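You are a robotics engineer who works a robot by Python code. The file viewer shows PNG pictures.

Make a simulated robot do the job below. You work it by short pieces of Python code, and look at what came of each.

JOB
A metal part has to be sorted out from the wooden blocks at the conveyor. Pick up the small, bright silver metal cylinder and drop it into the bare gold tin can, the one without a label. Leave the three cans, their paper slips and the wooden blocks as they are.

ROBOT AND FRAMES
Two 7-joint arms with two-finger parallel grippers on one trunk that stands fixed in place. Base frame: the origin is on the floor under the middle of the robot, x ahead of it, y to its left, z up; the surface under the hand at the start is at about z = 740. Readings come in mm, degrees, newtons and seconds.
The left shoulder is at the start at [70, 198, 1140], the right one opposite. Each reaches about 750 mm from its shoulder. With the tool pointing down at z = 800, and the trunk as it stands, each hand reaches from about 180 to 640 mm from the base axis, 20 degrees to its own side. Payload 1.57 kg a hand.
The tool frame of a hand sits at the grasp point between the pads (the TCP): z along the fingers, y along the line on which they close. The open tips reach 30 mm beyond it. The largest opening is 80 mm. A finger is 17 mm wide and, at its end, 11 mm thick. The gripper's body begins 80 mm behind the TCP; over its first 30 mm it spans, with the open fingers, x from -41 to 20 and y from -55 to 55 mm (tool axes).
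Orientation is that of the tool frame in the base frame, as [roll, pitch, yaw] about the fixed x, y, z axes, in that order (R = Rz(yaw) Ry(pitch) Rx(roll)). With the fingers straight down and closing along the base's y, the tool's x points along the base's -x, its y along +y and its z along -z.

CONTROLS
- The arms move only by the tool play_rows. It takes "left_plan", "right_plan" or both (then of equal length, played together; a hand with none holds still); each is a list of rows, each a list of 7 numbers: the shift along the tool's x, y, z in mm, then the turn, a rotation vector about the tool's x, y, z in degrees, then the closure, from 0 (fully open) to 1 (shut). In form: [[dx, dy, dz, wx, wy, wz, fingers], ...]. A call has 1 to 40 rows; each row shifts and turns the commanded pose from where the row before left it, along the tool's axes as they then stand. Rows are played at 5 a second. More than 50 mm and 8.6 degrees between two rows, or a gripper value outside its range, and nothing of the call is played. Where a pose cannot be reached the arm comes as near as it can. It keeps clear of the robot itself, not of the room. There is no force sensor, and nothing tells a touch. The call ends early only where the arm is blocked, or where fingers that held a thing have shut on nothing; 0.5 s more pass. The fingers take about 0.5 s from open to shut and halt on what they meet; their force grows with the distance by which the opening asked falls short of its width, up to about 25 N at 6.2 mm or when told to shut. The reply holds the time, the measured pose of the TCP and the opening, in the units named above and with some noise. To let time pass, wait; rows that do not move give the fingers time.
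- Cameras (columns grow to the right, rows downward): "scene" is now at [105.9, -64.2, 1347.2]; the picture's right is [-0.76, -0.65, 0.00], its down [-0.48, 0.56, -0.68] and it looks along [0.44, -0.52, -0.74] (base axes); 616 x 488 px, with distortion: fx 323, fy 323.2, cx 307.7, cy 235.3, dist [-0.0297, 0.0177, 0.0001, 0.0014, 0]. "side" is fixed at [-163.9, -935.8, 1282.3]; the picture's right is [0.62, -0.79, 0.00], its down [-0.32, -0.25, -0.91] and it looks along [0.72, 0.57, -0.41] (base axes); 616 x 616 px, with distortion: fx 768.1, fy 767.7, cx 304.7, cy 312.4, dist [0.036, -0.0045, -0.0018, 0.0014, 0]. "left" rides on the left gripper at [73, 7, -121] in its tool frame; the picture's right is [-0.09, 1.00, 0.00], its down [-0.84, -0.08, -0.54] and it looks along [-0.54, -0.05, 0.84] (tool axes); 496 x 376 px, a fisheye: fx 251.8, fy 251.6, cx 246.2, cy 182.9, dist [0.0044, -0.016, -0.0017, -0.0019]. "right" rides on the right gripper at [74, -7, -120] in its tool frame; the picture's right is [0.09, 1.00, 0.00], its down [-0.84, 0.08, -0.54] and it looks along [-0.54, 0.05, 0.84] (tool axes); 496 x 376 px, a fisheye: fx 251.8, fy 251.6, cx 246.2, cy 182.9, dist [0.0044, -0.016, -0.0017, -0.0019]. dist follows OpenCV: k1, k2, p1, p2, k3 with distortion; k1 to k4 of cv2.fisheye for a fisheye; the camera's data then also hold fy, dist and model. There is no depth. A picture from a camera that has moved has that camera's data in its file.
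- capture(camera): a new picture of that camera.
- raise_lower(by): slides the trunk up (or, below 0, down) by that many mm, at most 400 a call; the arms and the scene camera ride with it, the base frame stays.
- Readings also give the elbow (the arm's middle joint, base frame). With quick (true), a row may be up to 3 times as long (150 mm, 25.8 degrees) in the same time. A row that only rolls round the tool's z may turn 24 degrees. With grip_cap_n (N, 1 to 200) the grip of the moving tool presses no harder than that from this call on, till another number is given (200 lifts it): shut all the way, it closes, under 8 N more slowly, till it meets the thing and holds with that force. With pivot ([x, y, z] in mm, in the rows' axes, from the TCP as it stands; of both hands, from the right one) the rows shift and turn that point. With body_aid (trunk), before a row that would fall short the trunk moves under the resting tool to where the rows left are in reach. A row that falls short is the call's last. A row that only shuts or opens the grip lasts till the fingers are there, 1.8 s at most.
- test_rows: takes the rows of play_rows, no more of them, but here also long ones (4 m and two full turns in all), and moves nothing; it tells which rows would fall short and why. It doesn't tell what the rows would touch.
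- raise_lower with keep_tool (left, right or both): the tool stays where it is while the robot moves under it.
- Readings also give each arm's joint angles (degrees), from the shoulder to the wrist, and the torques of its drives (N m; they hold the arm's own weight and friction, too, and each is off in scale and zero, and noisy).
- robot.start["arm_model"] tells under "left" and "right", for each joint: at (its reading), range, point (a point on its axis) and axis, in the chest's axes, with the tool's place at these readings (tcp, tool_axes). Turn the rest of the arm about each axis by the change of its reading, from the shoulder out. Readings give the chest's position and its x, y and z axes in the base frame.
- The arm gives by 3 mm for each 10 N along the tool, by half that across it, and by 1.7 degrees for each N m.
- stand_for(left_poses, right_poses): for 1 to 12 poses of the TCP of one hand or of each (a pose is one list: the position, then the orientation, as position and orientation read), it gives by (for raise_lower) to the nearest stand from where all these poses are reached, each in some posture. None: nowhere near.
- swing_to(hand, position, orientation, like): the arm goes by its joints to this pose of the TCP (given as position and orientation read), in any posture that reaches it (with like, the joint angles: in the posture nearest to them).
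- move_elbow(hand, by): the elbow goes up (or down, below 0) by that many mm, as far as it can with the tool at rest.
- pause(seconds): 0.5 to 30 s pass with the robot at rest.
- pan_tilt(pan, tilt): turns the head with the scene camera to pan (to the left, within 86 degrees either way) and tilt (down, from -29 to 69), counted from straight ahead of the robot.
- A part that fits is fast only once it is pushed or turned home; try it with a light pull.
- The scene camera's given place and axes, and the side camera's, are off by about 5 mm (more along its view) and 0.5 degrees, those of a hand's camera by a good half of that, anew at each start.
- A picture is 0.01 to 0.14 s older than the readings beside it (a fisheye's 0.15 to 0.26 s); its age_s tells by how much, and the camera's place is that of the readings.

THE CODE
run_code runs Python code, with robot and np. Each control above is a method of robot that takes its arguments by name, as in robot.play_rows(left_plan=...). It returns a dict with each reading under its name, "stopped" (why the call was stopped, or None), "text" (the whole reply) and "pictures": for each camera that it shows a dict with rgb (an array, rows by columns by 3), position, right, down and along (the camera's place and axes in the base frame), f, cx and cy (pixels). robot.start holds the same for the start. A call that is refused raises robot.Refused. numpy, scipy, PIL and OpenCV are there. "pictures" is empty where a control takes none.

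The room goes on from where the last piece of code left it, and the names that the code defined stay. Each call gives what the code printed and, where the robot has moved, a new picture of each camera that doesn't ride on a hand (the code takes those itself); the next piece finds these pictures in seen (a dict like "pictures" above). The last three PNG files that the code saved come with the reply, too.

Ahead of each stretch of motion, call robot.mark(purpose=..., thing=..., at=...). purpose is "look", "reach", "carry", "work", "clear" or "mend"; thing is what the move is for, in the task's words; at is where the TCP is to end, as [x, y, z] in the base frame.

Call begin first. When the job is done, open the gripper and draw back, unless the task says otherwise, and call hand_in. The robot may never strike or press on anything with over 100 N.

Request:
begin()

```text
The code runs in /workdir/runs/start0.
t: 0.0
left_position: [448.2, -42.1, 1073.9]
left_orientation: [-179.9, 0.0, -179.9]
left_finger_gap: 80.1
left_joint angles: [103.2, 9.5, -77.3, 85.8, 102.3, -105.4, 79.5]
left_joint torques: [16.53, 2.42, 4.17, 0.11, -0.63, 0.01, 0.11]
left_elbow: [314.0, 211.8, 1203.7]
right_position: [364.4, -406.5, 1171.3]
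right_orientation: [179.9, 0.0, 180.0]
right_finger_gap: 80.1
right_joint angles: [8.0, 129.2, 11.2, 96.9, 132.0, -101.9, 12.7]
right_joint torques: [5.07, 6.88, 3.35, -2.66, -0.77, -0.02, -0.05]
right_elbow: [74.1, -386.7, 1306.0]
trunk travel left (down, up): [-714.0, 226.0]
chest position: [2.5, -1.9, 1139.5]
chest axes: [[1.0, 0.0, -0.0023], [0.0, 1.0, 0.0014], [0.0023, -0.0014, 1.0]]
head pan, tilt: [-49.7, 47.4]
at 0 s; pictures: scene, side
```

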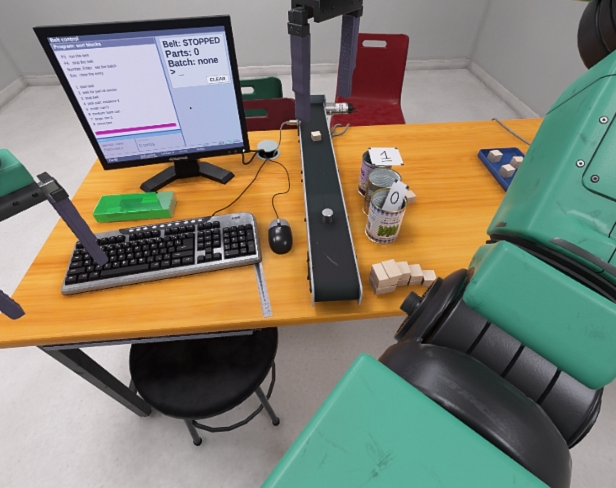

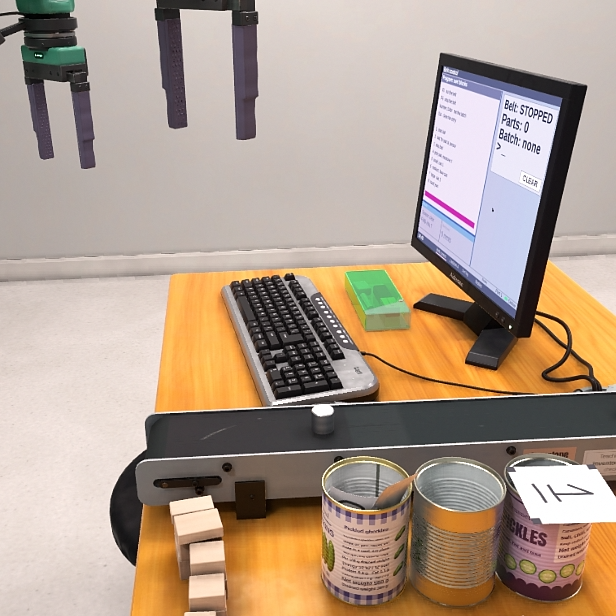

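```python
from PIL import Image
import cv2
print(robot.start.keys())
P=robot.start['pictures']
for k,v in P.items():
    print(k,{a:(b if a!='rgb' else b.shape) for a,b in v.items()})
def crop(p,box,s,name):
    im=Image.fromarray(p['rgb']).crop(box); im=im.resize((im.width*s,im.height*s),Image.BICUBIC); im.save(name)
crop(P['scene'],(290,120,440,310),6,'a.png')
crop(P['side'],(270,380,616,616),3,'b.png')
r=robot.capture(camera='right')
print(r['text'])
pr=r['pictures']['right']
print({a:(b if a!='rgb' else b.shape) for a,b in pr.items()})
crop(pr,(0,0,496,376),2,'c.png')
print(robot.start['arm_model'])
```

```text
dict_keys(['stopped', 'text', 't', 'left_position', 'left_orientation', 'left_finger_gap', 'left_joint angles', 'left_joint torques', 'left_elbow', 'right_position', 'right_orientation', 'right_finger_gap', 'right_joint angles', 'right_joint torques', 'right_elbow', 'trunk travel left (down, up)', 'chest position', 'chest axes', 'head pan, tilt', 'pictures', 'arm_model'])
scene {'position': array([ 105.9,  -64.2, 1347.2]), 'right': array([-0.7629, -0.6465,  0.0009]), 'down': array([-0.4773,  0.5623, -0.6753]), 'along': array([ 0.4361, -0.5156, -0.7376]), 'f': 323.0, 'cx': 307.7, 'cy': 235.3, 'fy': 323.2, 'dist': array([-0.0297,  0.0177,  0.0001,  0.0014,  0.    ]), 'model': 'radial', 'age_s': 0.041, 'rgb': (488, 616, 3)}
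right {'position': array([ 288.6, -414.8, 1290. ]), 'right': array([-0.0923,  0.9958,  0.0022]), 'down': array([0.8379, 0.0765, 0.5404]), 'along': array([ 0.538 ,  0.0517, -0.8414]), 'f': 251.8, 'cx': 246.2, 'cy': 182.9, 'fy': 251.6, 'dist': array([ 0.0044, -0.016 , -0.0017, -0.0019]), 'model': 'fisheye', 'age_s': 0.192, 'rgb': (376, 496, 3)}
left {'position': array([ 376.4,  -35.7, 1194.9]), 'right': array([9.050e-02, 9.959e-01, 7.000e-04]), 'down': array([ 0.8371, -0.0765,  0.5418]), 'along': array([ 0.5396, -0.0485, -0.8406]), 'f': 251.8, 'cx': 246.2, 'cy': 182.9, 'fy': 251.6, 'dist': array([ 0.0044, -0.016 , -0.0017, -0.0019]), 'model': 'fisheye', 'age_s': 0.237, 'rgb': (376, 496, 3)}
side {'position': array([-163.9, -935.8, 1282.3]), 'right': array([ 0.6192, -0.7853,  0.    ]), 'down': array([-0.3182, -0.2509, -0.9142]), 'along': array([ 0.7179,  0.566 , -0.4053]), 'f': 768.1, 'cx': 304.7, 'cy': 312.4, 'fy': 767.7, 'dist': array([ 0.036 , -0.0045, -0.0018,  0.0014,  0.    ]), 'model': 'radial', 'age_s': 0.045, 'rgb': (616, 616, 3)}
taken
{'position': array([ 288.6, -414.8, 1290. ]), 'right': array([-0.0923,  0.9958,  0.0022]), 'down': array([0.8379, 0.0765, 0.5404]), 'along': array([ 0.538 ,  0.0517, -0.8414]), 'f': 251.8, 'cx': 246.2, 'cy': 182.9, 'fy': 251.6, 'dist': array([ 0.0044, -0.016 , -0.0017, -0.0019]), 'model': 'fisheye', 'age_s': 0.192, 'rgb': (376, 496, 3)}
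{'left': {'at': [103.17, 9.51, -77.28, 85.79, 102.26, -105.43, 79.48], 'range': [[-66.0, 170.0], [-23.0, 147.0], [-147.0, 147.0], [2.0, 144.0], [-164.0, 164.0], [-115.0, 115.0], [-172.0, 172.0]], 'point': [[67.4, 135.1, 0.3], [67.4, 199.9, 0.2], [139.3, 212.3, 17.2], [310.1, 214.5, 63.9], [352.6, 134.7, 94.1], [443.2, -38.4, 146.4], [443.4, -38.5, 91.4]], 'axis': [[0.0, -1.0, 0.0014], [-0.2301, 0.0013, 0.9732], [-0.9598, -0.1655, -0.2267], [0.2598, -0.2185, -0.9406], [-0.1763, 0.947, -0.2687], [-0.9829, -0.1839, -0.0031], [-0.0036, 0.002, 1.0]], 'slides': [False, False, False, False, False, False, False], 'tcp': [444.0, -38.8, -63.6], 'tool_axes': [[-1.0, -0.0014, -0.0036], [-0.0014, 1.0, -0.002], [0.0036, -0.002, -1.0]]}, 'right': {'at': [7.97, 129.19, 11.17, 96.86, 132.03, -101.92, 12.66], 'range': [[-66.0, 170.0], [-23.0, 147.0], [-147.0, 147.0], [2.0, 144.0], [-164.0, 164.0], [-115.0, 115.0], [-172.0, 172.0]], 'point': [[67.4, -132.0, 0.6], [67.4, -196.8, 0.7], [60.7, -254.8, 47.7], [71.5, -386.8, 165.3], [159.3, -388.2, 202.6], [356.8, -402.7, 243.5], [357.0, -402.8, 188.5]], 'axis': [[0.0, -1.0, 0.0014], [-0.99, -0.0002, -0.1409], [-0.0891, -0.7742, 0.6266], [-0.2989, 0.6209, 0.7247], [0.954, 0.2144, 0.2098], [0.2188, -0.9758, 0.0025], [0.0037, -0.0017, -1.0]], 'slides': [False, False, False, False, False, False, False], 'tcp': [357.6, -403.0, 33.5], 'tool_axes': [[-1.0, 0.0003, -0.0037], [0.0003, 1.0, -0.0017], [0.0037, -0.0017, -1.0]]}}
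at 0 s; pictures: a.png, b.png, c.png
```

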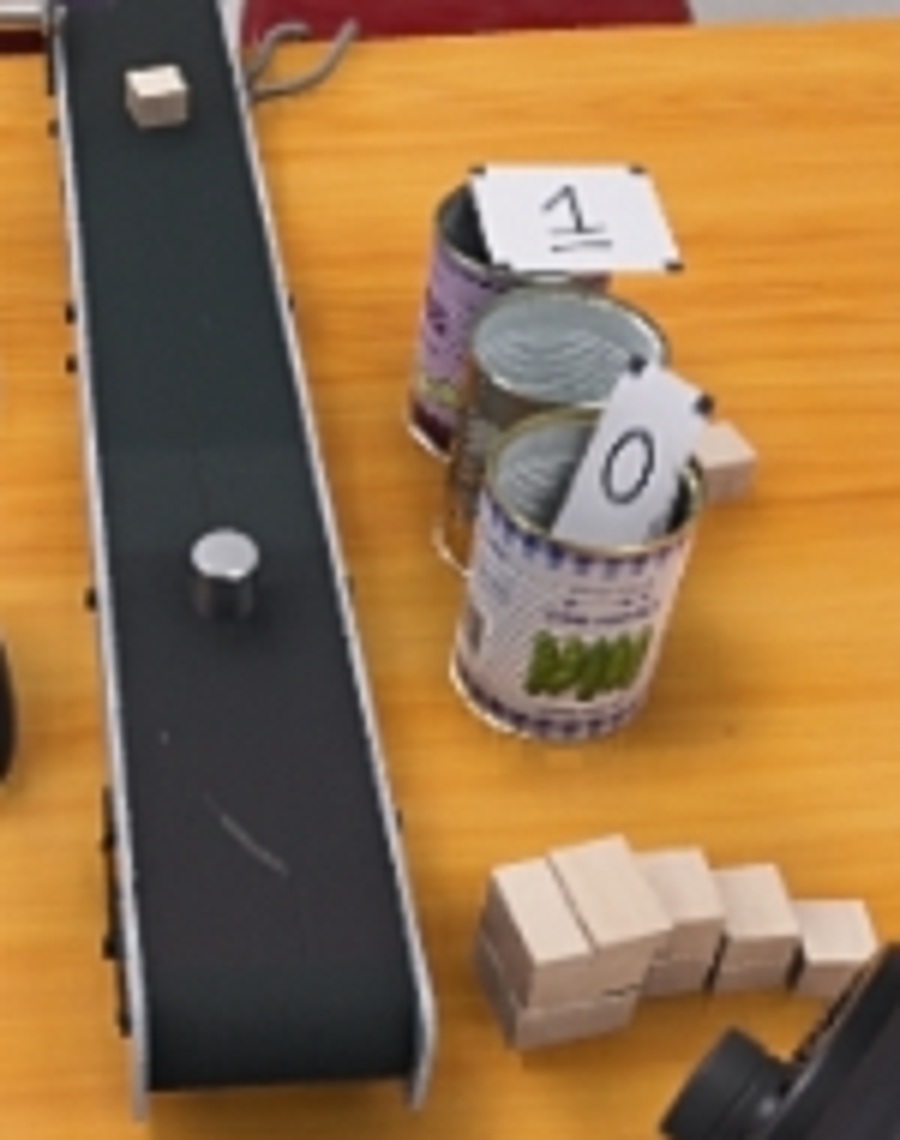

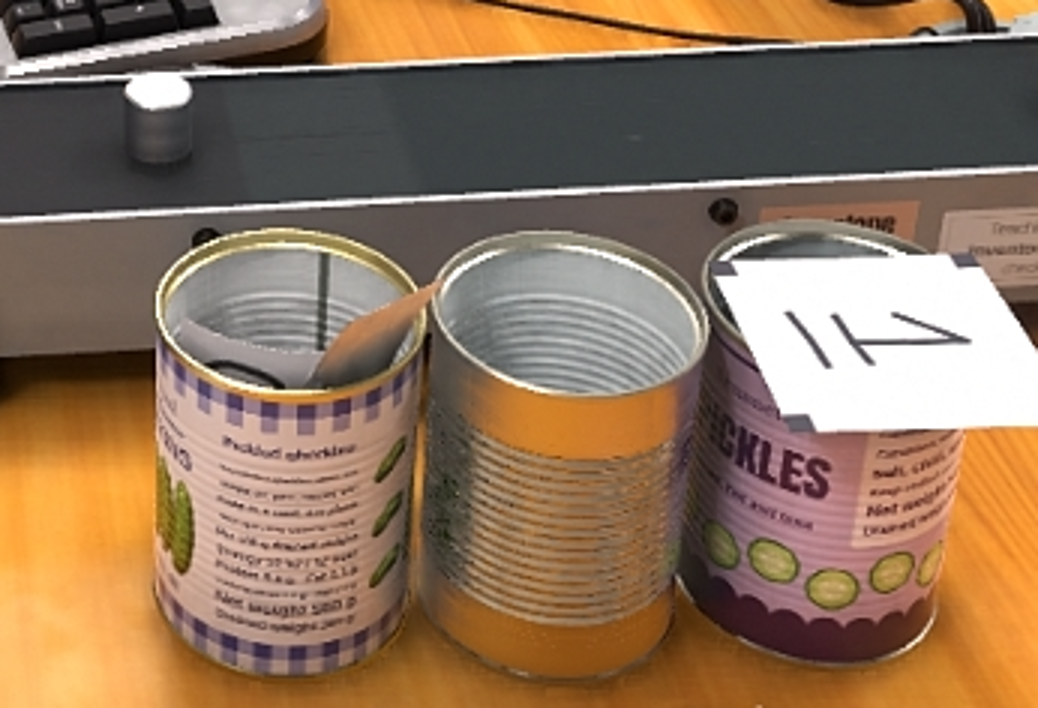

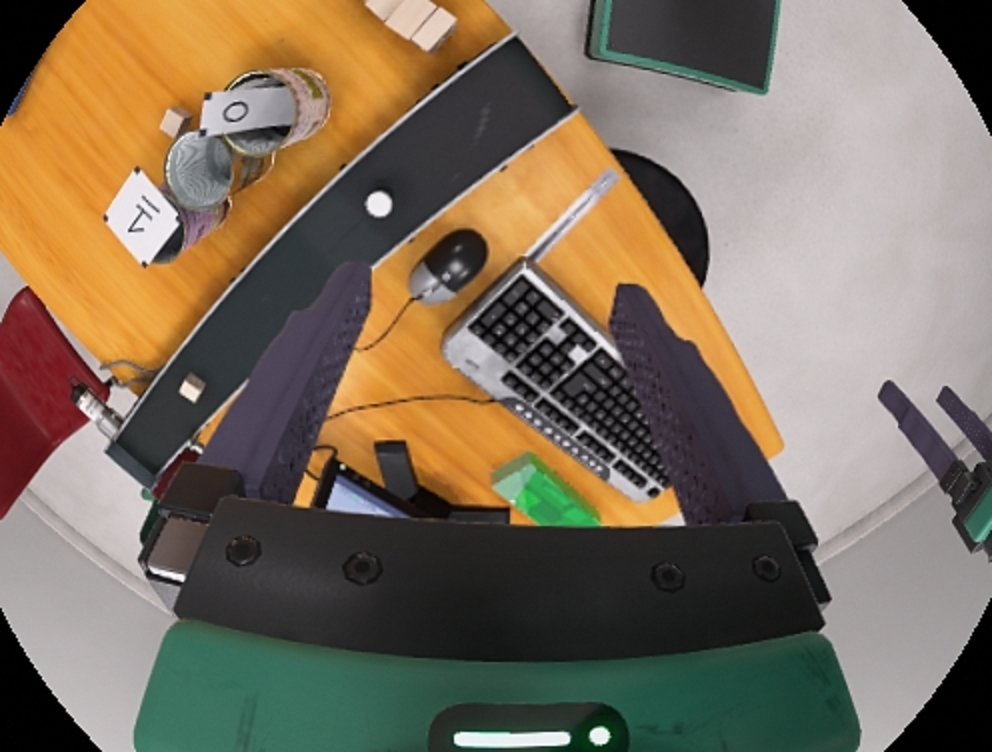

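```python
from scipy.spatial.transform import Rotation as Rot
from scipy.optimize import least_squares
def Kof(p): return np.array([[p['f'],0,p['cx']],[0,p['fy'],p['cy']],[0,0,1.]])
def Rof(p): return np.array([p['right'],p['down'],p['along']]).T
def ray(p,uv):
    u=np.array(uv,float).reshape(1,1,2)
    if p['model']=='fisheye': n=cv2.fisheye.undistortPoints(u,Kof(p),np.array(p['dist'],float))
    else: n=cv2.undistortPoints(u,Kof(p),np.array(p['dist'],float))
    d=Rof(p)@np.array([*n.ravel(),1]); return np.array(p['position'],float),d/np.linalg.norm(d)
def proj(p,X):
    X=np.atleast_2d(np.array(X,float)); c=(X-p['position'])@Rof(p)
    if p['model']=='fisheye': u,_=cv2.fisheye.projectPoints(c.reshape(-1,1,3),np.zeros(3),np.zeros(3),Kof(p),np.array(p['dist'],float))
    else: u,_=cv2.projectPoints(c.reshape(-1,1,3),np.zeros(3),np.zeros(3),Kof(p),np.array(p['dist'],float))
    return u.reshape(-1,2)
def tri(rays):
    A=np.zeros((3,3));b=np.zeros(3)
    for o,d in rays:
        M=np.eye(3)-np.outer(d,d);A+=M;b+=M@o
    X=np.linalg.solve(A,b)
    return X,[round(np.linalg.norm(np.cross(X-o,d)),1) for o,d in rays]
def onz(p,uv,z):
    o,d=ray(p,uv); return o+d*(z-o[2])/d[2]
def un(box,s,uv): return (box[0]+(uv[0]+.5)/s-.5, box[1]+(uv[1]+.5)/s-.5)
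S,D=P['scene'],P['side']
bs=(290,120);bd=(270,380)
rs=[ray(S,un(bs,6,(225,553))),ray(D,un(bd,3,(159,90))),ray(pr,un((0,0),2,(379,204)))]
print('cyl top',tri(rs),tri(rs[:2]),tri(rs[1:]))
rs=[ray(S,un(bs,6,(568,346))),ray(D,un(bd,3,(569,313))),ray(pr,un((0,0),2,(199,170)))]
print('can top',tri(rs),tri(rs[:2]),tri(rs[1:]))
crop(pr,(40,10,230,150),6,'c.png')
crop(D,(295,390,355,450),14,'b.png')
crop(S,(305,195,350,240),18,'a.png')
```

```text
cyl top (array([ 413.46501915, -503.69420033,  844.47634028]), [np.float64(5.3), np.float64(2.5), np.float64(6.2)]) (array([ 418.31428494, -501.13787167,  842.86450071]), [np.float64(0.9), np.float64(0.9)]) (array([ 408.1538913 , -507.09590511,  849.84018837]), [np.float64(2.0), np.float64(2.0)])
can top (array([ 376.71930776, -686.84024649,  852.69268027]), [np.float64(4.7), np.float64(2.3), np.float64(5.4)]) (array([ 381.55556962, -686.07138047,  850.56652316]), [np.float64(0.7), np.float64(0.7)]) (array([ 372.69293691, -688.38799932,  855.98631351]), [np.float64(2.4), np.float64(2.4)])
at 0 s; pictures: c.png, b.png, a.png
```

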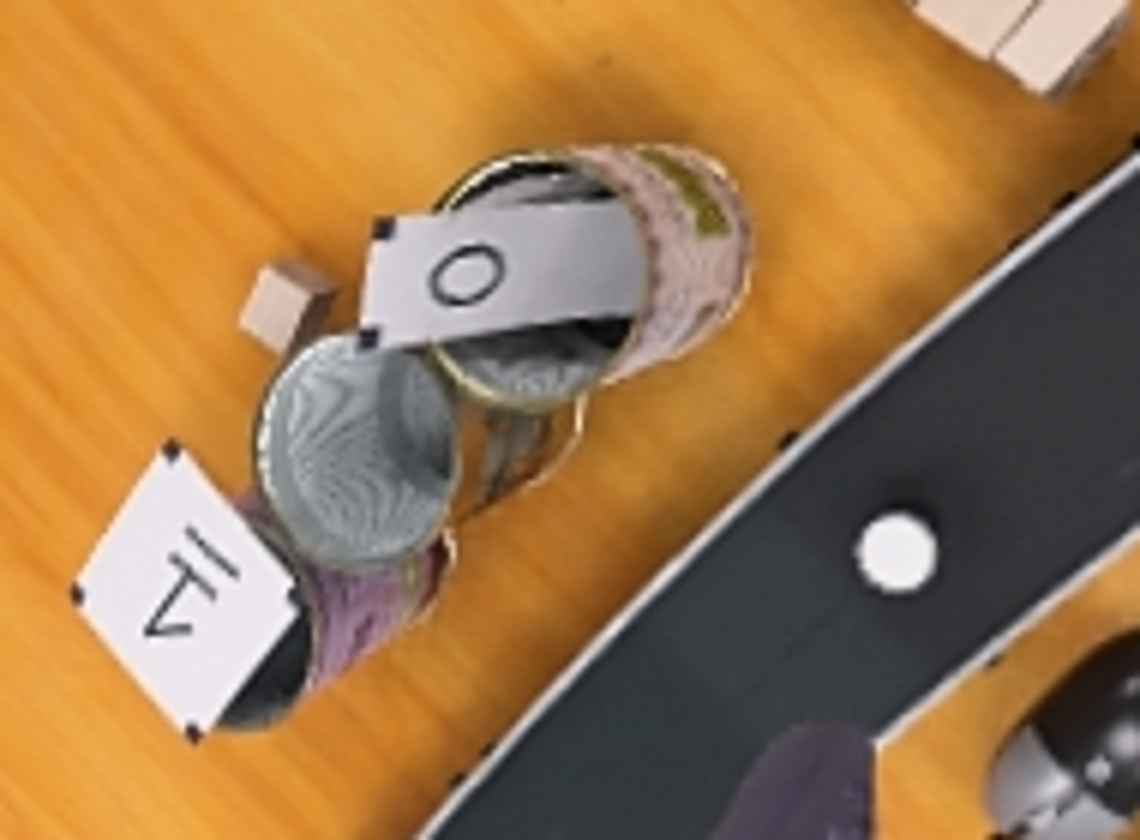

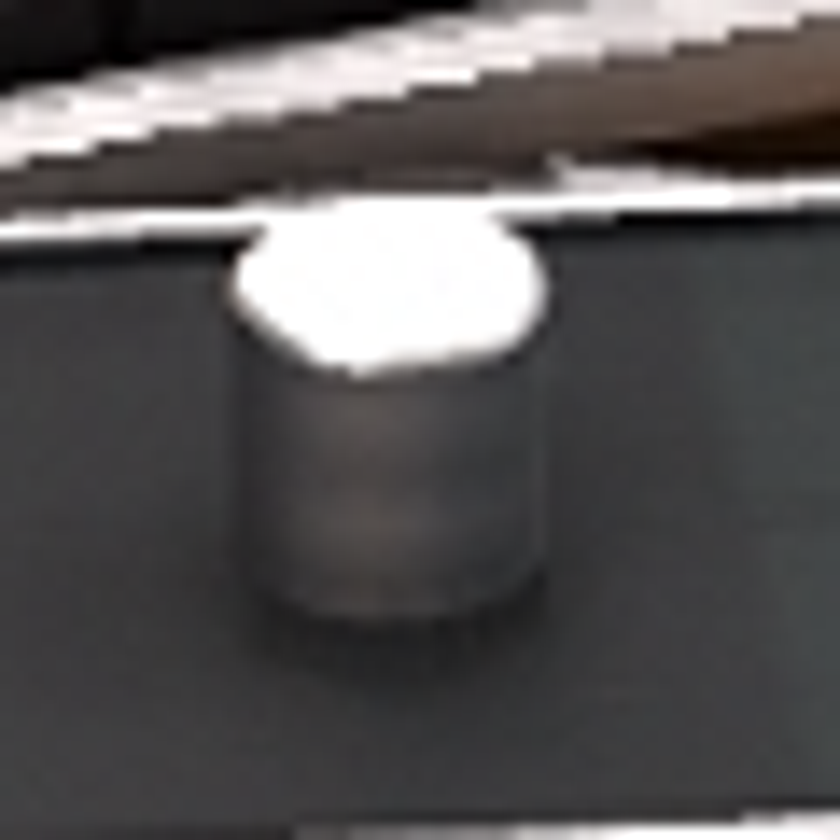

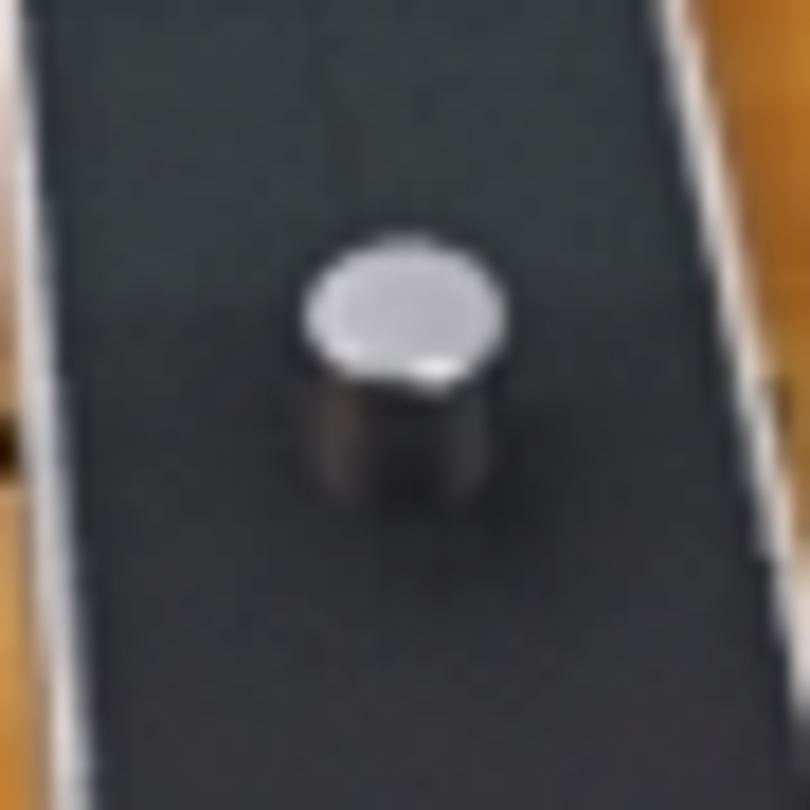

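```python
br=(40,10)
pts={
'cyl':dict(S=un((305,195),18,(405,312)),D=un((295,390),14,(388,283)),R=un(br,6,(898,552))),
'can':dict(S=un(bs,6,(568,346)),D=un(bd,3,(569,313)),R=un(br,6,(356,452))),
's1a':dict(S=un(bs,6,(499,266)),D=un(bd,3,(724,268)),R=un(br,6,(294,595))),
's1b':dict(S=un(bs,6,(674,266)),D=un(bd,3,(797,423)),R=un(br,6,(171,450))),
's1c':dict(S=un(bs,6,(477,170)),D=un(bd,3,(966,260)),R=un(br,6,(193,734))),
's0a':dict(S=un(bs,6,(637,364)),D=un(bd,3,(436,286)),R=un(br,6,(368,338))),
's0b':dict(S=un(bs,6,(704,404)),R=un(br,6,(383,229))),
}
cams=dict(S=S,D=D,R=pr)
for k,v in pts.items():
    X,e=tri([ray(cams[c],u) for c,u in v.items()]); print(k,X.round(1),[float(x) for x in e])
for uv in [(97,500),(140,950),(330,500),(420,950)]: print('rail',onz(S,un(bs,6,uv),822).round())
def Rtool(yaw,tilt=0,az=None):
    R=Rot.from_euler('z',yaw,degrees=True)*Rot.from_euler('xyz',[180,0,180],degrees=True)
    az=yaw if az is None else az
    ax=np.array([np.sin(np.radians(az)),-np.cos(np.radians(az)),0])
    return Rot.from_rotvec(ax*np.radians(tilt))*R
def rows_from(p0,R0,poses):
    rows=[];p=np.array(p0,float);R=R0
    for q,Q,g in poses:
        rows.append([*map(float,R.inv().apply(np.array(q)-p)),*map(float,(R.inv()*Q).as_rotvec(degrees=True)),float(g)]);p=np.array(q,float);R=Q
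    return rows
p0=np.array(robot.start['right_position']);R0=Rot.from_euler('xyz',robot.start['right_orientation'],degrees=True)
print(Rtool(-50,15).apply([0,0,1]))
for yaw in [0,-25,-50]:
  for tilt in [0,10,15,20]:
    Rc=Rtool(yaw,tilt,-58)
    ps=[([413,-504,940],Rtool(yaw),.3),([413,-504,855],Rtool(yaw),.3),([413,-504,940],Rtool(yaw),1),([372,-680,940],Rc,1),([377,-687,860],Rc,1)]
    print(yaw,tilt,robot.test_rows(right_plan=rows_from(p0,R0,ps))['text'])
```

```text
cyl [ 413.2 -503.5  844.4] [5.5, 2.4, 6.4]
can [ 376.8 -687.1  852.8] [4.8, 2.1, 5.4]
s1a [ 425.9 -715.3  854.8] [7.2, 1.3, 7.6]
s1b [ 369.2 -763.1  855.7] [5.5, 0.8, 5.6]
s1c [ 475.8 -772.6  855. ] [6.0, 1.8, 6.4]
s0a [ 336.3 -664.4  876.7] [5.0, 0.6, 5.1]
s0b [ 302.8 -655.3  880.1] [5.1, 5.1]
rail [ 489. -510.  822.]
rail [ 335. -351.  822.]
rail [ 417. -571.  822.]
rail [ 265. -411.  822.]
[ 0.16636568 -0.19826689 -0.96592583]
0 0 right hand would fall short: row 4, 5 (row 4: joint 1 at its end (1 is at the shoulder); short by 29.0 mm and 0.0 degrees; no clear posture reaches the last pose from here; it does with the tool turned by [-30.0, 0.0, 0.0] degrees about the base axes; with body_aid the robot looks for a place from which the rows are in reach)
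0 10 right hand would fall short: row 5 (row 5: joint 1 at its end (1 is at the shoulder); short by 18.0 mm and 0.0 degrees; another posture of the arm reaches the last pose; with body_aid the robot looks for a place from which the rows are in reach)
0 15 every row is in reach
0 20 every row is in reach
-25 0 right hand would fall short: row 4, 5 (row 4: joint 1 at its end (1 is at the shoulder); short by 27.0 mm and 0.0 degrees; no clear posture reaches the last pose from here; it does with the tool turned by [-13.0, -27.0, 0.0] degrees about the base axes; with body_aid the robot looks for a place from which the rows are in reach)
-25 10 right hand would fall short: row 5 (row 5: joint 1 at its end (1 is at the shoulder); short by 18.0 mm and 0.0 degrees; another posture of the arm reaches the last pose; with body_aid the robot looks for a place from which the rows are in reach)
-25 15 every row is in reach
-25 20 every row is in reach
-50 0 right hand would fall short: row 4, 5 (row 4: joint 1 at its end (1 is at the shoulder); short by 29.0 mm and 0.0 degrees; no clear posture reaches the last pose from here; it does with the tool turned by [-23.0, -19.0, 0.0] degrees about the base axes; with body_aid the robot looks for a place from which the rows are in reach)
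-50 10 right hand would fall short: row 5 (row 5: joint 1 at its end (1 is at the shoulder); short by 18.0 mm and 0.0 degrees; another posture of the arm reaches the last pose; with body_aid the robot looks for a place from which the rows are in reach)
-50 15 every row is in reach
-50 20 every row is in reach
at 0 s; pictures: scene, side
```

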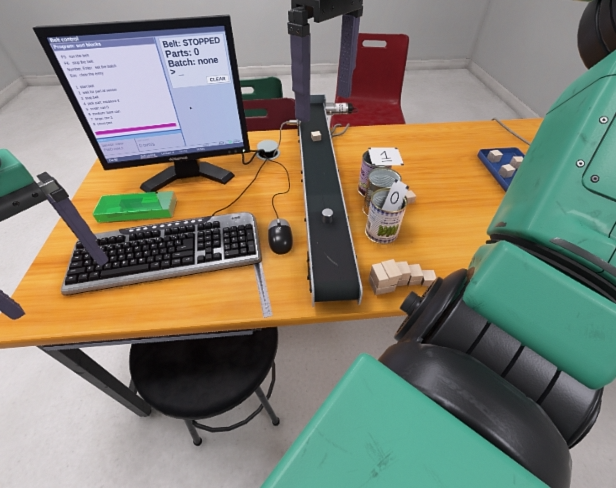

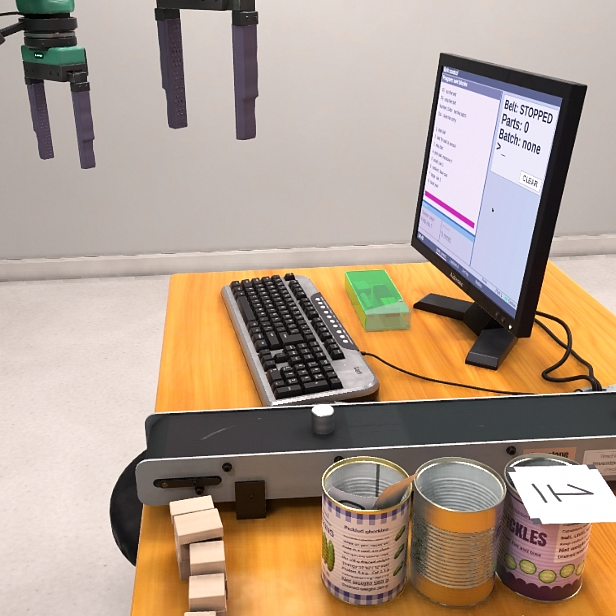

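```python
from scipy.spatial.transform import Slerp
from math import comb
def bez(C,t):
    C=np.array(C,float);n=len(C)-1
    return sum(comb(n,i)*(1-t)**(n-i)*t**i*C[i] for i in range(n+1))
def path(C,Ra,Rb,ga,gb,n):
    T=np.linspace(0,1,400);X=np.array([bez(C,t) for t in T]);L=np.r_[0,np.cumsum(np.linalg.norm(np.diff(X,axis=0),axis=1))]
    sl=Slerp([0,1],Rot.concatenate([Ra,Rb]));out=[]
    for k in range(1,n+1):
        s=min(1,.5-.5*np.cos(np.pi*k/n));t=np.interp(s*L[-1],L,T)
        out.append((bez(C,t),sl(s),ga+(gb-ga)*s))
    return out
Rg=Rtool(-40)
pre=np.array([412,-504,915.])
ps=path([p0,[412,-504,1030],pre],R0,Rg,0,.35,12)
rows=rows_from(p0,R0,ps)
t=robot.test_rows(right_plan=rows)['text'];print(t)
if 'every row' in t:
    robot.mark(purpose='reach',thing='silver metal cylinder',at=[412,-504,856])
    r=robot.play_rows(right_plan=rows);print(r['text'])
    cmd=(pre,Rg)
    h1=robot.capture(camera='right')['pictures']['right']
    crop(h1,(0,0,496,376),2,'c.png')
```

```text
every row is in reach
t: 3.4
left_position: [448.2, -41.8, 1074.2]
left_orientation: [180.0, 0.0, -179.9]
left_finger_gap: 80.1
left_joint angles: [103.2, 9.6, -77.2, 85.8, 102.4, -105.6, 79.5]
left_joint torques: [16.61, 2.51, 3.92, 0.07, -0.6, 0.0, 0.14]
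left_elbow: [314.0, 211.8, 1203.7]
right_position: [409.4, -503.0, 915.2]
right_orientation: [-180.0, -0.2, 139.9]
right_finger_gap: 52.0
right_joint angles: [-23.4, 116.5, -0.2, 90.8, 116.2, -66.0, 40.6]
right_joint torques: [7.45, 8.85, 3.71, -2.25, -0.71, -0.02, -0.01]
right_elbow: [138.4, -422.9, 1231.6]
right joints allow a turn about the tool's z of: [150.0, -210.0]
trunk travel left (down, up): [-714.0, 226.0]
chest position: [2.8, -2.2, 1139.0]
chest axes: [[1.0, 0.0, -0.0025], [0.0, 1.0, 0.0017], [0.0025, -0.0017, 1.0]]
head pan, tilt: [-49.7, 47.4]
at 3 s; pictures: scene, side, c.png
```

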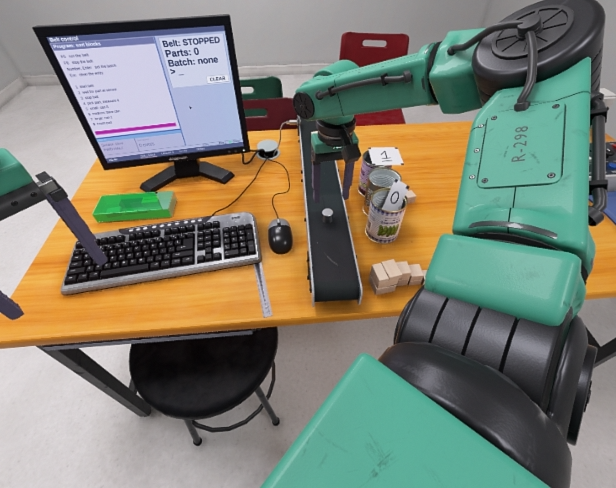

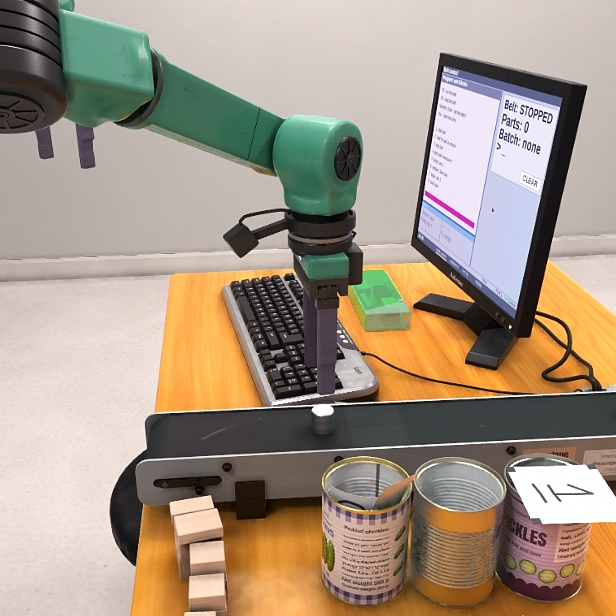

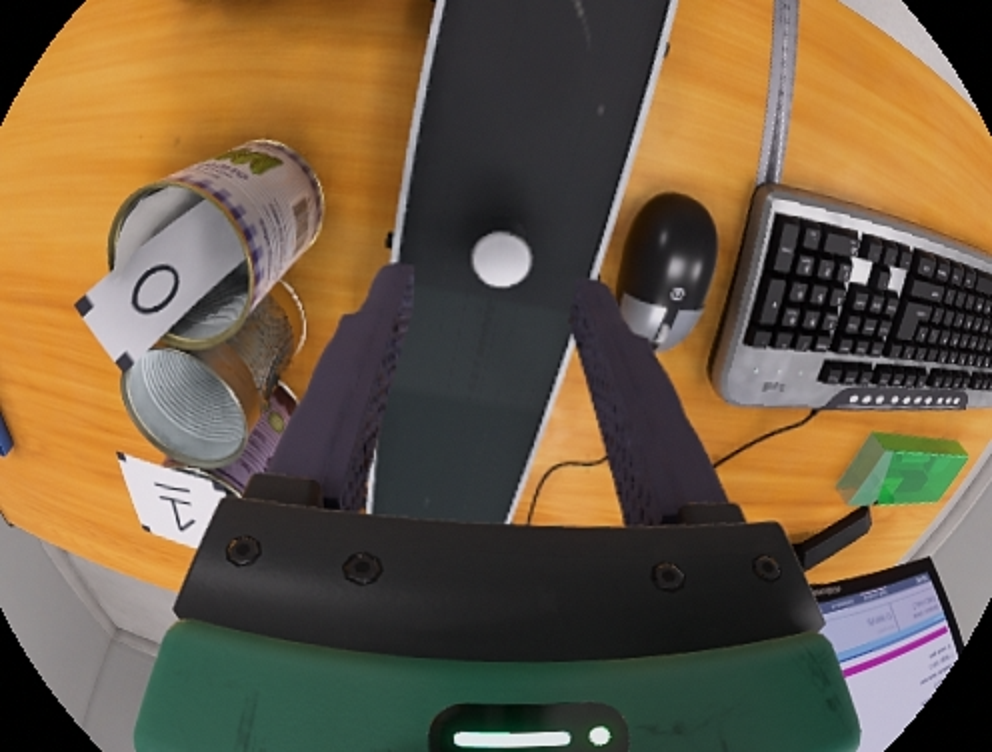

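```python
from PIL import ImageDraw
S1,D1=seen['scene'],seen['side']
pm=np.array(r['right_position']);Rm=Rot.from_euler('xyz',r['right_orientation'],degrees=True)
def tipc(pm,Rm,gap): return [pm+Rm.apply([x,s*y,30]) for s in(-1,1) for x in(-8.5,8.5) for y in (gap/2,gap/2+11)]
def over(p,box,s,name,X):
    im=Image.fromarray(p['rgb']).crop(box); im=im.resize((im.width*s,im.height*s),Image.BICUBIC);d=ImageDraw.Draw(im)
    for u in proj(p,X):
        x,y=(u[0]-box[0]+.5)*s,(u[1]-box[1]+.5)*s; d.ellipse([x-3,y-3,x+3,y+3],fill=(255,0,0))
    im.save(name)
X=tipc(pm,Rm,52)
over(S1,(295,160,370,235),12,'a.png',X)
over(D1,(280,345,370,445),10,'b.png',X)
over(h1,(170,90,330,200),6,'c.png',X)
rs=[ray(S,pts['cyl']['S']),ray(D,pts['cyl']['D']),ray(pr,pts['cyl']['R']),ray(h1,un((0,0),2,(501,259)))]
print(tri(rs),tri(rs[1:]),tri([rs[1],rs[3]]))
print(h1['position'],Rm.inv().apply(h1['position']-pm))
```

```text
(array([ 411.71673374, -502.29962875,  844.49438853]), [np.float64(5.8), np.float64(3.8), np.float64(6.1), np.float64(4.7)]) (array([ 408.53916631, -503.80790219,  847.42741353]), [np.float64(4.1), np.float64(2.9), np.float64(5.3)]) (array([ 411.00246615, -501.85220996,  845.32428059]), [np.float64(4.2), np.float64(4.2)])
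[ 347.9 -462.  1034.4] [  73.86737313   -8.25182579 -118.94287939]
at 3 s; pictures: a.png, b.png, c.png
```

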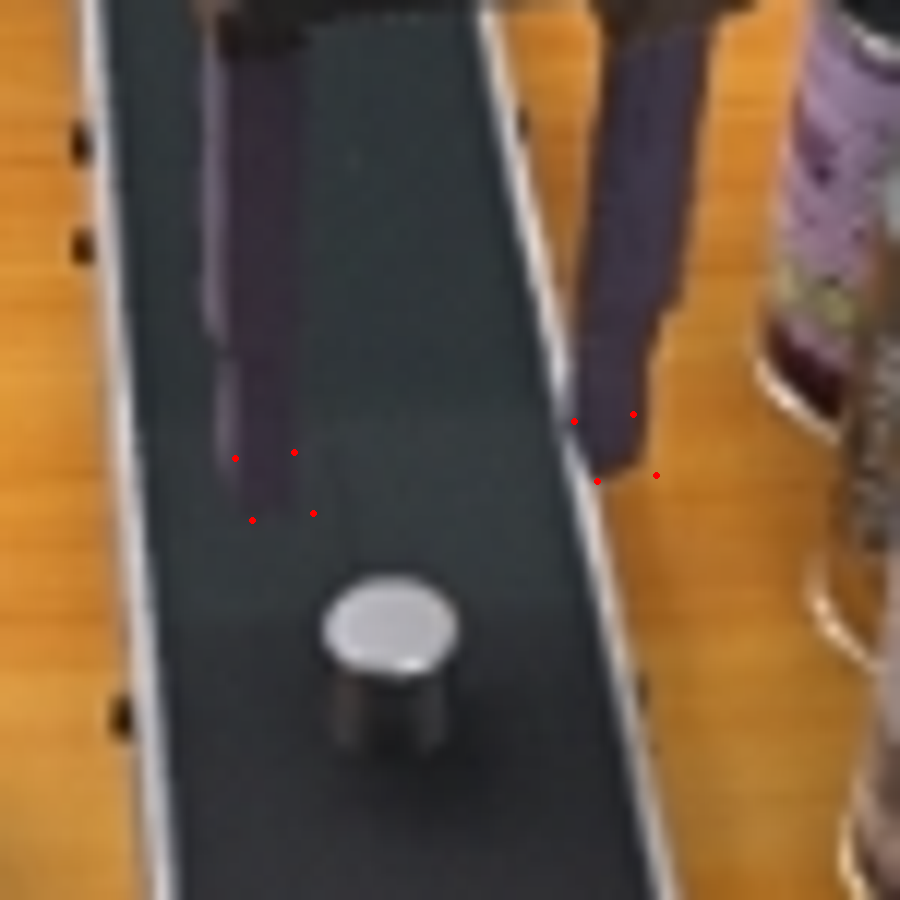

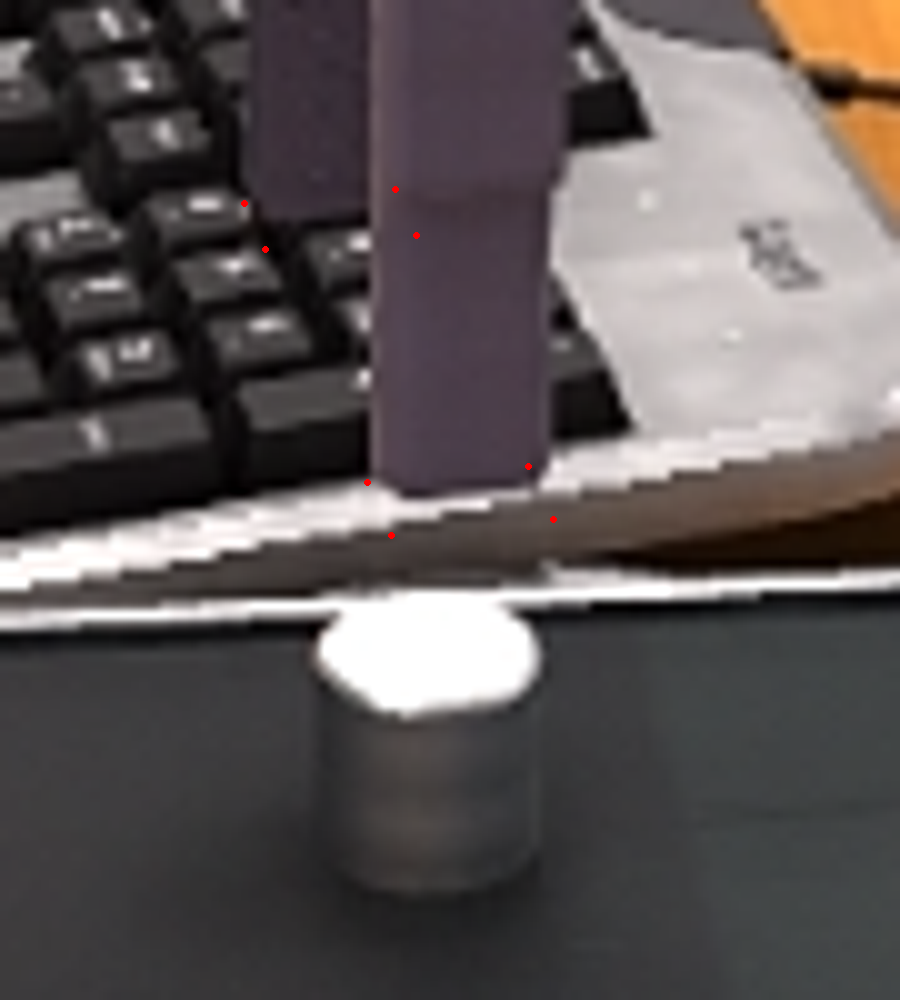

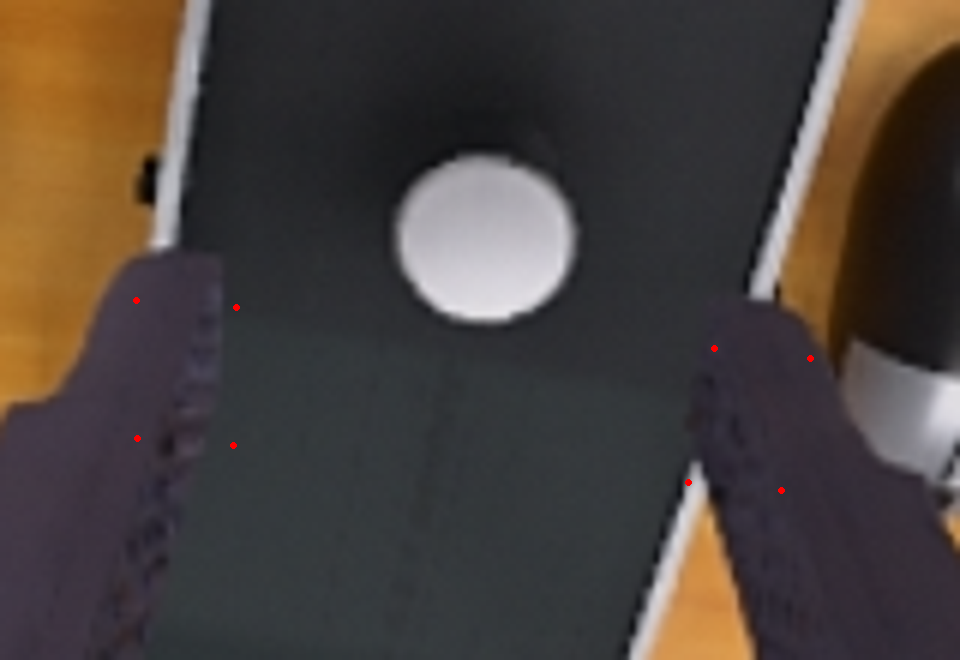

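```python
cams=dict(S=S,D=D,R=pr,H=h1,S1=S1)
grp=dict(S=0,S1=0,D=1,R=2,H=2)
pts['cyl']['H']=un((170,90),6,(486,238)); pts['cyl']['S1']=un((295,160),12,(390,625))
pts['s0a']['H']=un((0,0),2,(124,361));pts['s0b']['H']=un((0,0),2,(83,306));pts['s1b']['H']=un((0,0),2,(121,457))
Xc=pm+Rm.apply([8.5,0,30])
known=[('S1',Xc,proj(S1,Xc)[0]+np.array([-15,-1])/12),('D',Xc,proj(D1,Xc)[0]+np.array([1,-31])/10),('H',Xc,proj(h1,Xc)[0]+np.array([-11,-50])/6)]
def adj(p,v):
    q=dict(p);R=Rof(p);q['position']=p['position']+R@v[:3];R2=R@Rot.from_rotvec(v[3:],degrees=True).as_matrix()
    q['right'],q['down'],q['along']=R2.T;return q
names=list(pts)
x0=np.r_[np.zeros(18),np.concatenate([tri([ray(cams[c],u) for c,u in pts[k].items()])[0] for k in names])]
def res(x):
    C={c:adj(p,x[6*grp[c]:6*grp[c]+6]) for c,p in cams.items()};o=[]
    for i,k in enumerate(names):
        for c,u in pts[k].items(): o+=list((proj(C[c],x[18+3*i:21+3*i])[0]-u)/(.4 if k=='cyl' else 1.))
    for c,X,u in known: o+=list((proj(C[c],X)[0]-u)/.6)
    o+=list(x[:18]/np.array([4,4,6,.4,.4,.4]*2+[2.5,2.5,3.5,.3,.3,.3]))
    return np.array(o)
sol=least_squares(res,x0);print(sol.x[:18].round(2),sol.cost);print(sol.fun.round(1))
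W={k:sol.x[18+3*i:21+3*i] for i,k in enumerate(names)}
for k in W: print(k,W[k].round(1))
CV=[sol.x[0:6],sol.x[6:12],sol.x[12:18]]
Da=adj(D,CV[1])
c=W['cyl']
for h in (20,22,24,25,26):
    ring=np.array([c+[12.5*np.cos(a),12.5*np.sin(a),-h] for a in np.linspace(0,6.28,60)])
    u=proj(Da,ring);print(h,(u[:,1].max()-345+.5)*10,(u[:,0].min()-280+.5)*10,(u[:,0].max()-280+.5)*10)
print(Rm.inv().apply(c-pm))
```

```text
[ 1.26 -0.04  1.67 -0.08  0.09  0.2   0.56  0.84 -1.24 -0.18 -0.07  0.16
 -0.33  4.57  2.13 -0.29  0.52  0.27] 8.483870292704545
[ 0.  -0.  -0.6  0.2  0.8 -0.1 -0.3  0.8  0.1  0.2 -0.4 -0.1 -0.2  0.1
 -0.5  0.1  0.7  0.1  0.  -0.   0.4  0.4 -0.2  0.1  0.2 -0.1  0.3 -0.3
 -0.2 -0.  -0.  -0.2 -0.   0.1  0.   0.  -0.3  0.6  0.1 -0.   0.5 -0.5
 -0.2  0.5 -0.1  0.5  0.2 -0.2 -0.2  0.3  0.2 -0.8  0.9 -0.3 -0.1 -0.8
  0.3 -0.   0.3 -0.2  0.2  0.5  0.1  0.2 -0.2 -0.4 -0.2  0.4 -0.1  1.8
  0.6 -1.   1.7  0.9]
cyl [ 415.5 -502.1  840.9]
can [ 379.4 -687.1  848.2]
s1a [ 428.1 -715.3  850.2]
s1b [ 371.6 -763.1  850.2]
s1c [ 478.5 -772.9  850.4]
s0a [ 338.3 -663.6  871.3]
s0b [ 305.4 -656.6  873.2]
20 871.149572624438 310.94525944975203 537.0117971969239
22 886.7044421561167 310.95262718434753 536.8052865361176
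24 902.2298043903288 310.9600836255646 536.5993330232413
25 909.9814506140325 310.9638449368606 536.4965644828999
26 917.7257563648504 310.9676282160609 536.3939343737712
[-4.27859015  4.62515017 74.28898445]
at 3 s; pictures: none, as the robot has not moved
```

```python
g=np.array([415.3,-502.1,852.])
ps=path([pm,[g[0],g[1],890],g],Rg,Rg,.35,.35,5)
robot.mark(purpose='reach',thing='silver metal cylinder',at=g.tolist())
r=robot.play_rows(right_plan=rows_from(pm,Rg,ps));print(r['stopped'],r['right_position'],r['right_orientation'],r['right_finger_gap'])
h2=robot.capture(camera='right')['pictures']['right']
crop(h2,(150,80,350,230),5,'c.png')
D2=robot.capture(camera='side')['pictures']['side'];crop(D2,(280,370,370,470),8,'b.png')
S2=robot.capture(camera='scene')['pictures']['scene'];crop(S2,(295,170,370,245),10,'a.png')
```

```text
None [416.0, -501.3, 852.6] [-179.9, -0.3, 139.9] 52.0
at 5 s; pictures: scene, side, c.png, b.png, a.png
```

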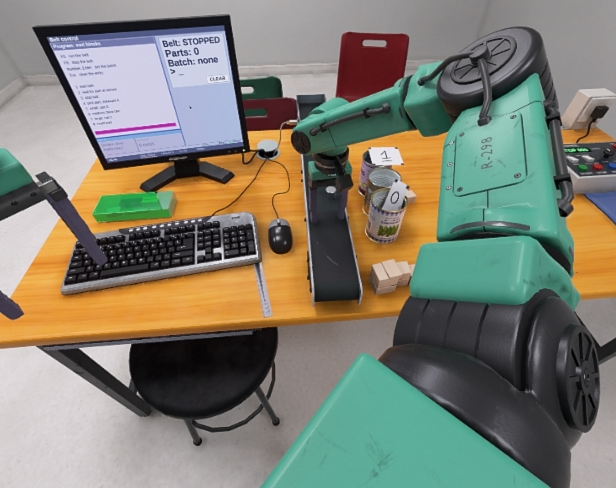

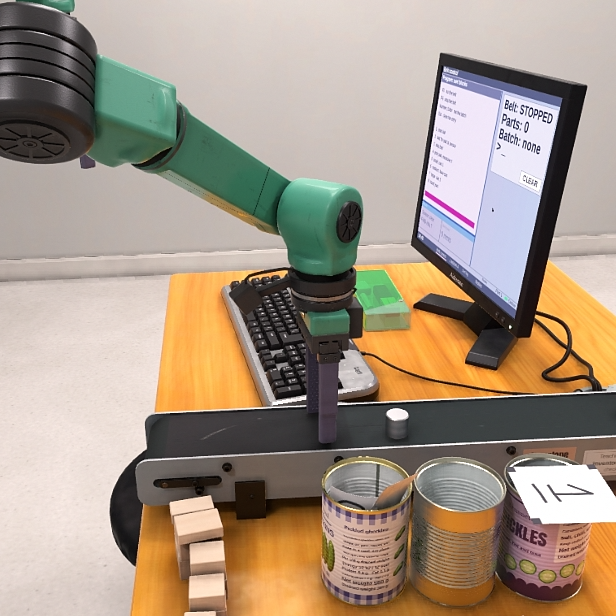

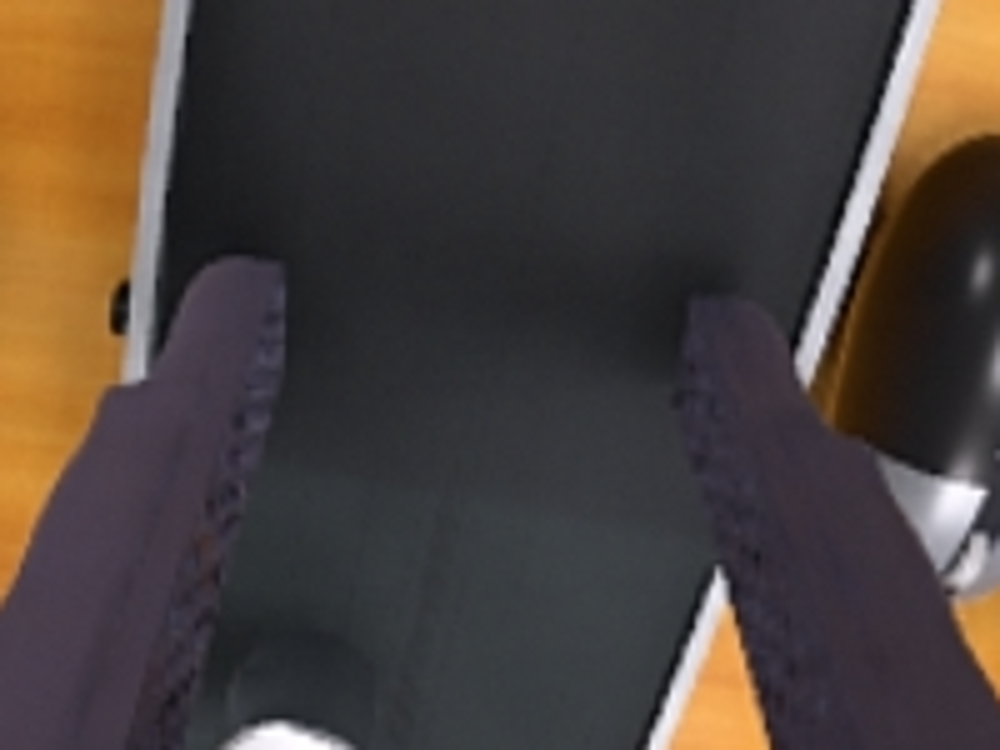

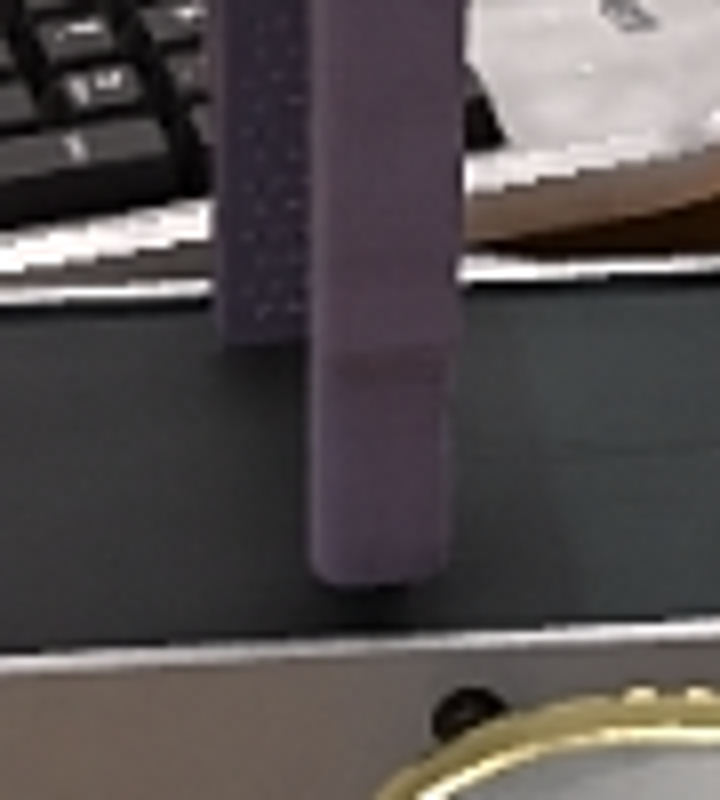

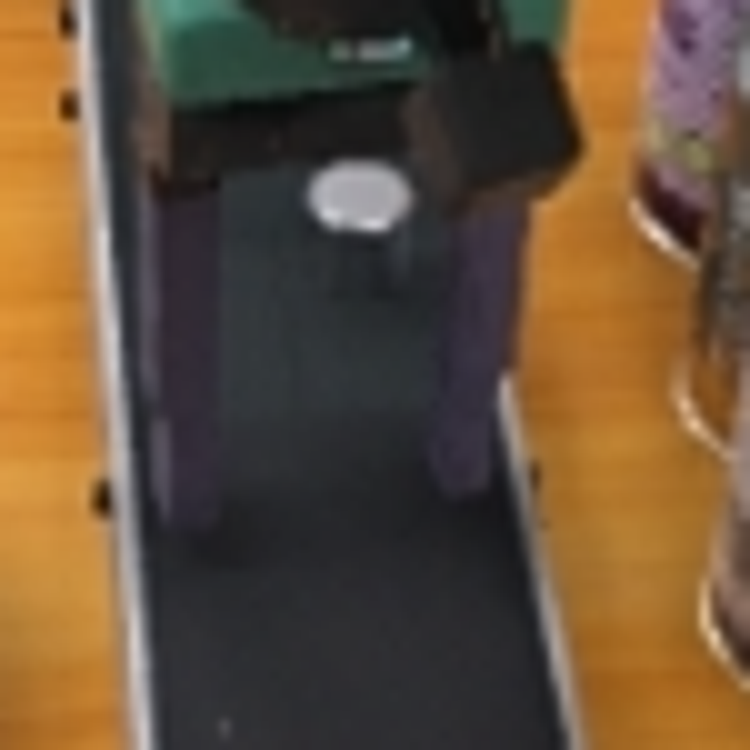

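```python
import time
def blob(p,uv,rad,th):
    u,v=int(round(uv[0])),int(round(uv[1]));a=p['rgb'][v-rad:v+rad+1,u-rad:u+rad+1].min(2)>th
    n,l,st,ce=cv2.connectedComponentsWithStats(a.astype(np.uint8));i=l[rad,rad]
    return ce[i]+[u-rad,v-rad],st[i]
print(blob(D2,(397,414),16,200),blob(seen['side'],(397,414),16,200))
time.sleep(.5)
q=robot.capture(camera='side');D3=q['pictures']['side'];S3=robot.capture(camera='scene')['pictures']['scene'];h3=robot.capture(camera='right')['pictures']['right']
ud,st=blob(D3,(397,414),16,200);print(ud,st)
us,st=blob(S3,(330.5,189),9,125);print(us,st)
c2,e=tri([ray(adj(D3,CV[1]),ud),ray(adj(S3,CV[0]),us)]);print(c2,e,onz(adj(D3,CV[1]),ud,841),onz(adj(S3,CV[0]),us,841))
crop(h3,(0,0,496,376),2,'c.png');crop(D3,(130,370,616,616),2,'b.png');crop(S3,(150,20,460,320),3,'a.png')
```

```text
(array([396.95287958, 413.79581152]), array([  6,  10,  21,  13, 191], dtype=int32)) (array([396.96373057, 413.85492228]), array([  6,  10,  21,  13, 193], dtype=int32))
[396.95287958 413.79581152] [  6  10  21  13 191]
[330.41176471 189.37254902] [ 5  7 10  6 51]
[ 458.7162153  -570.76414101  840.22772141] [np.float64(0.7), np.float64(0.7)] [ 458.77989146 -571.1728688   841.        ] [ 457.37861967 -569.32146484  841.        ]
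at 5 s; pictures: c.png, b.png, a.png
```

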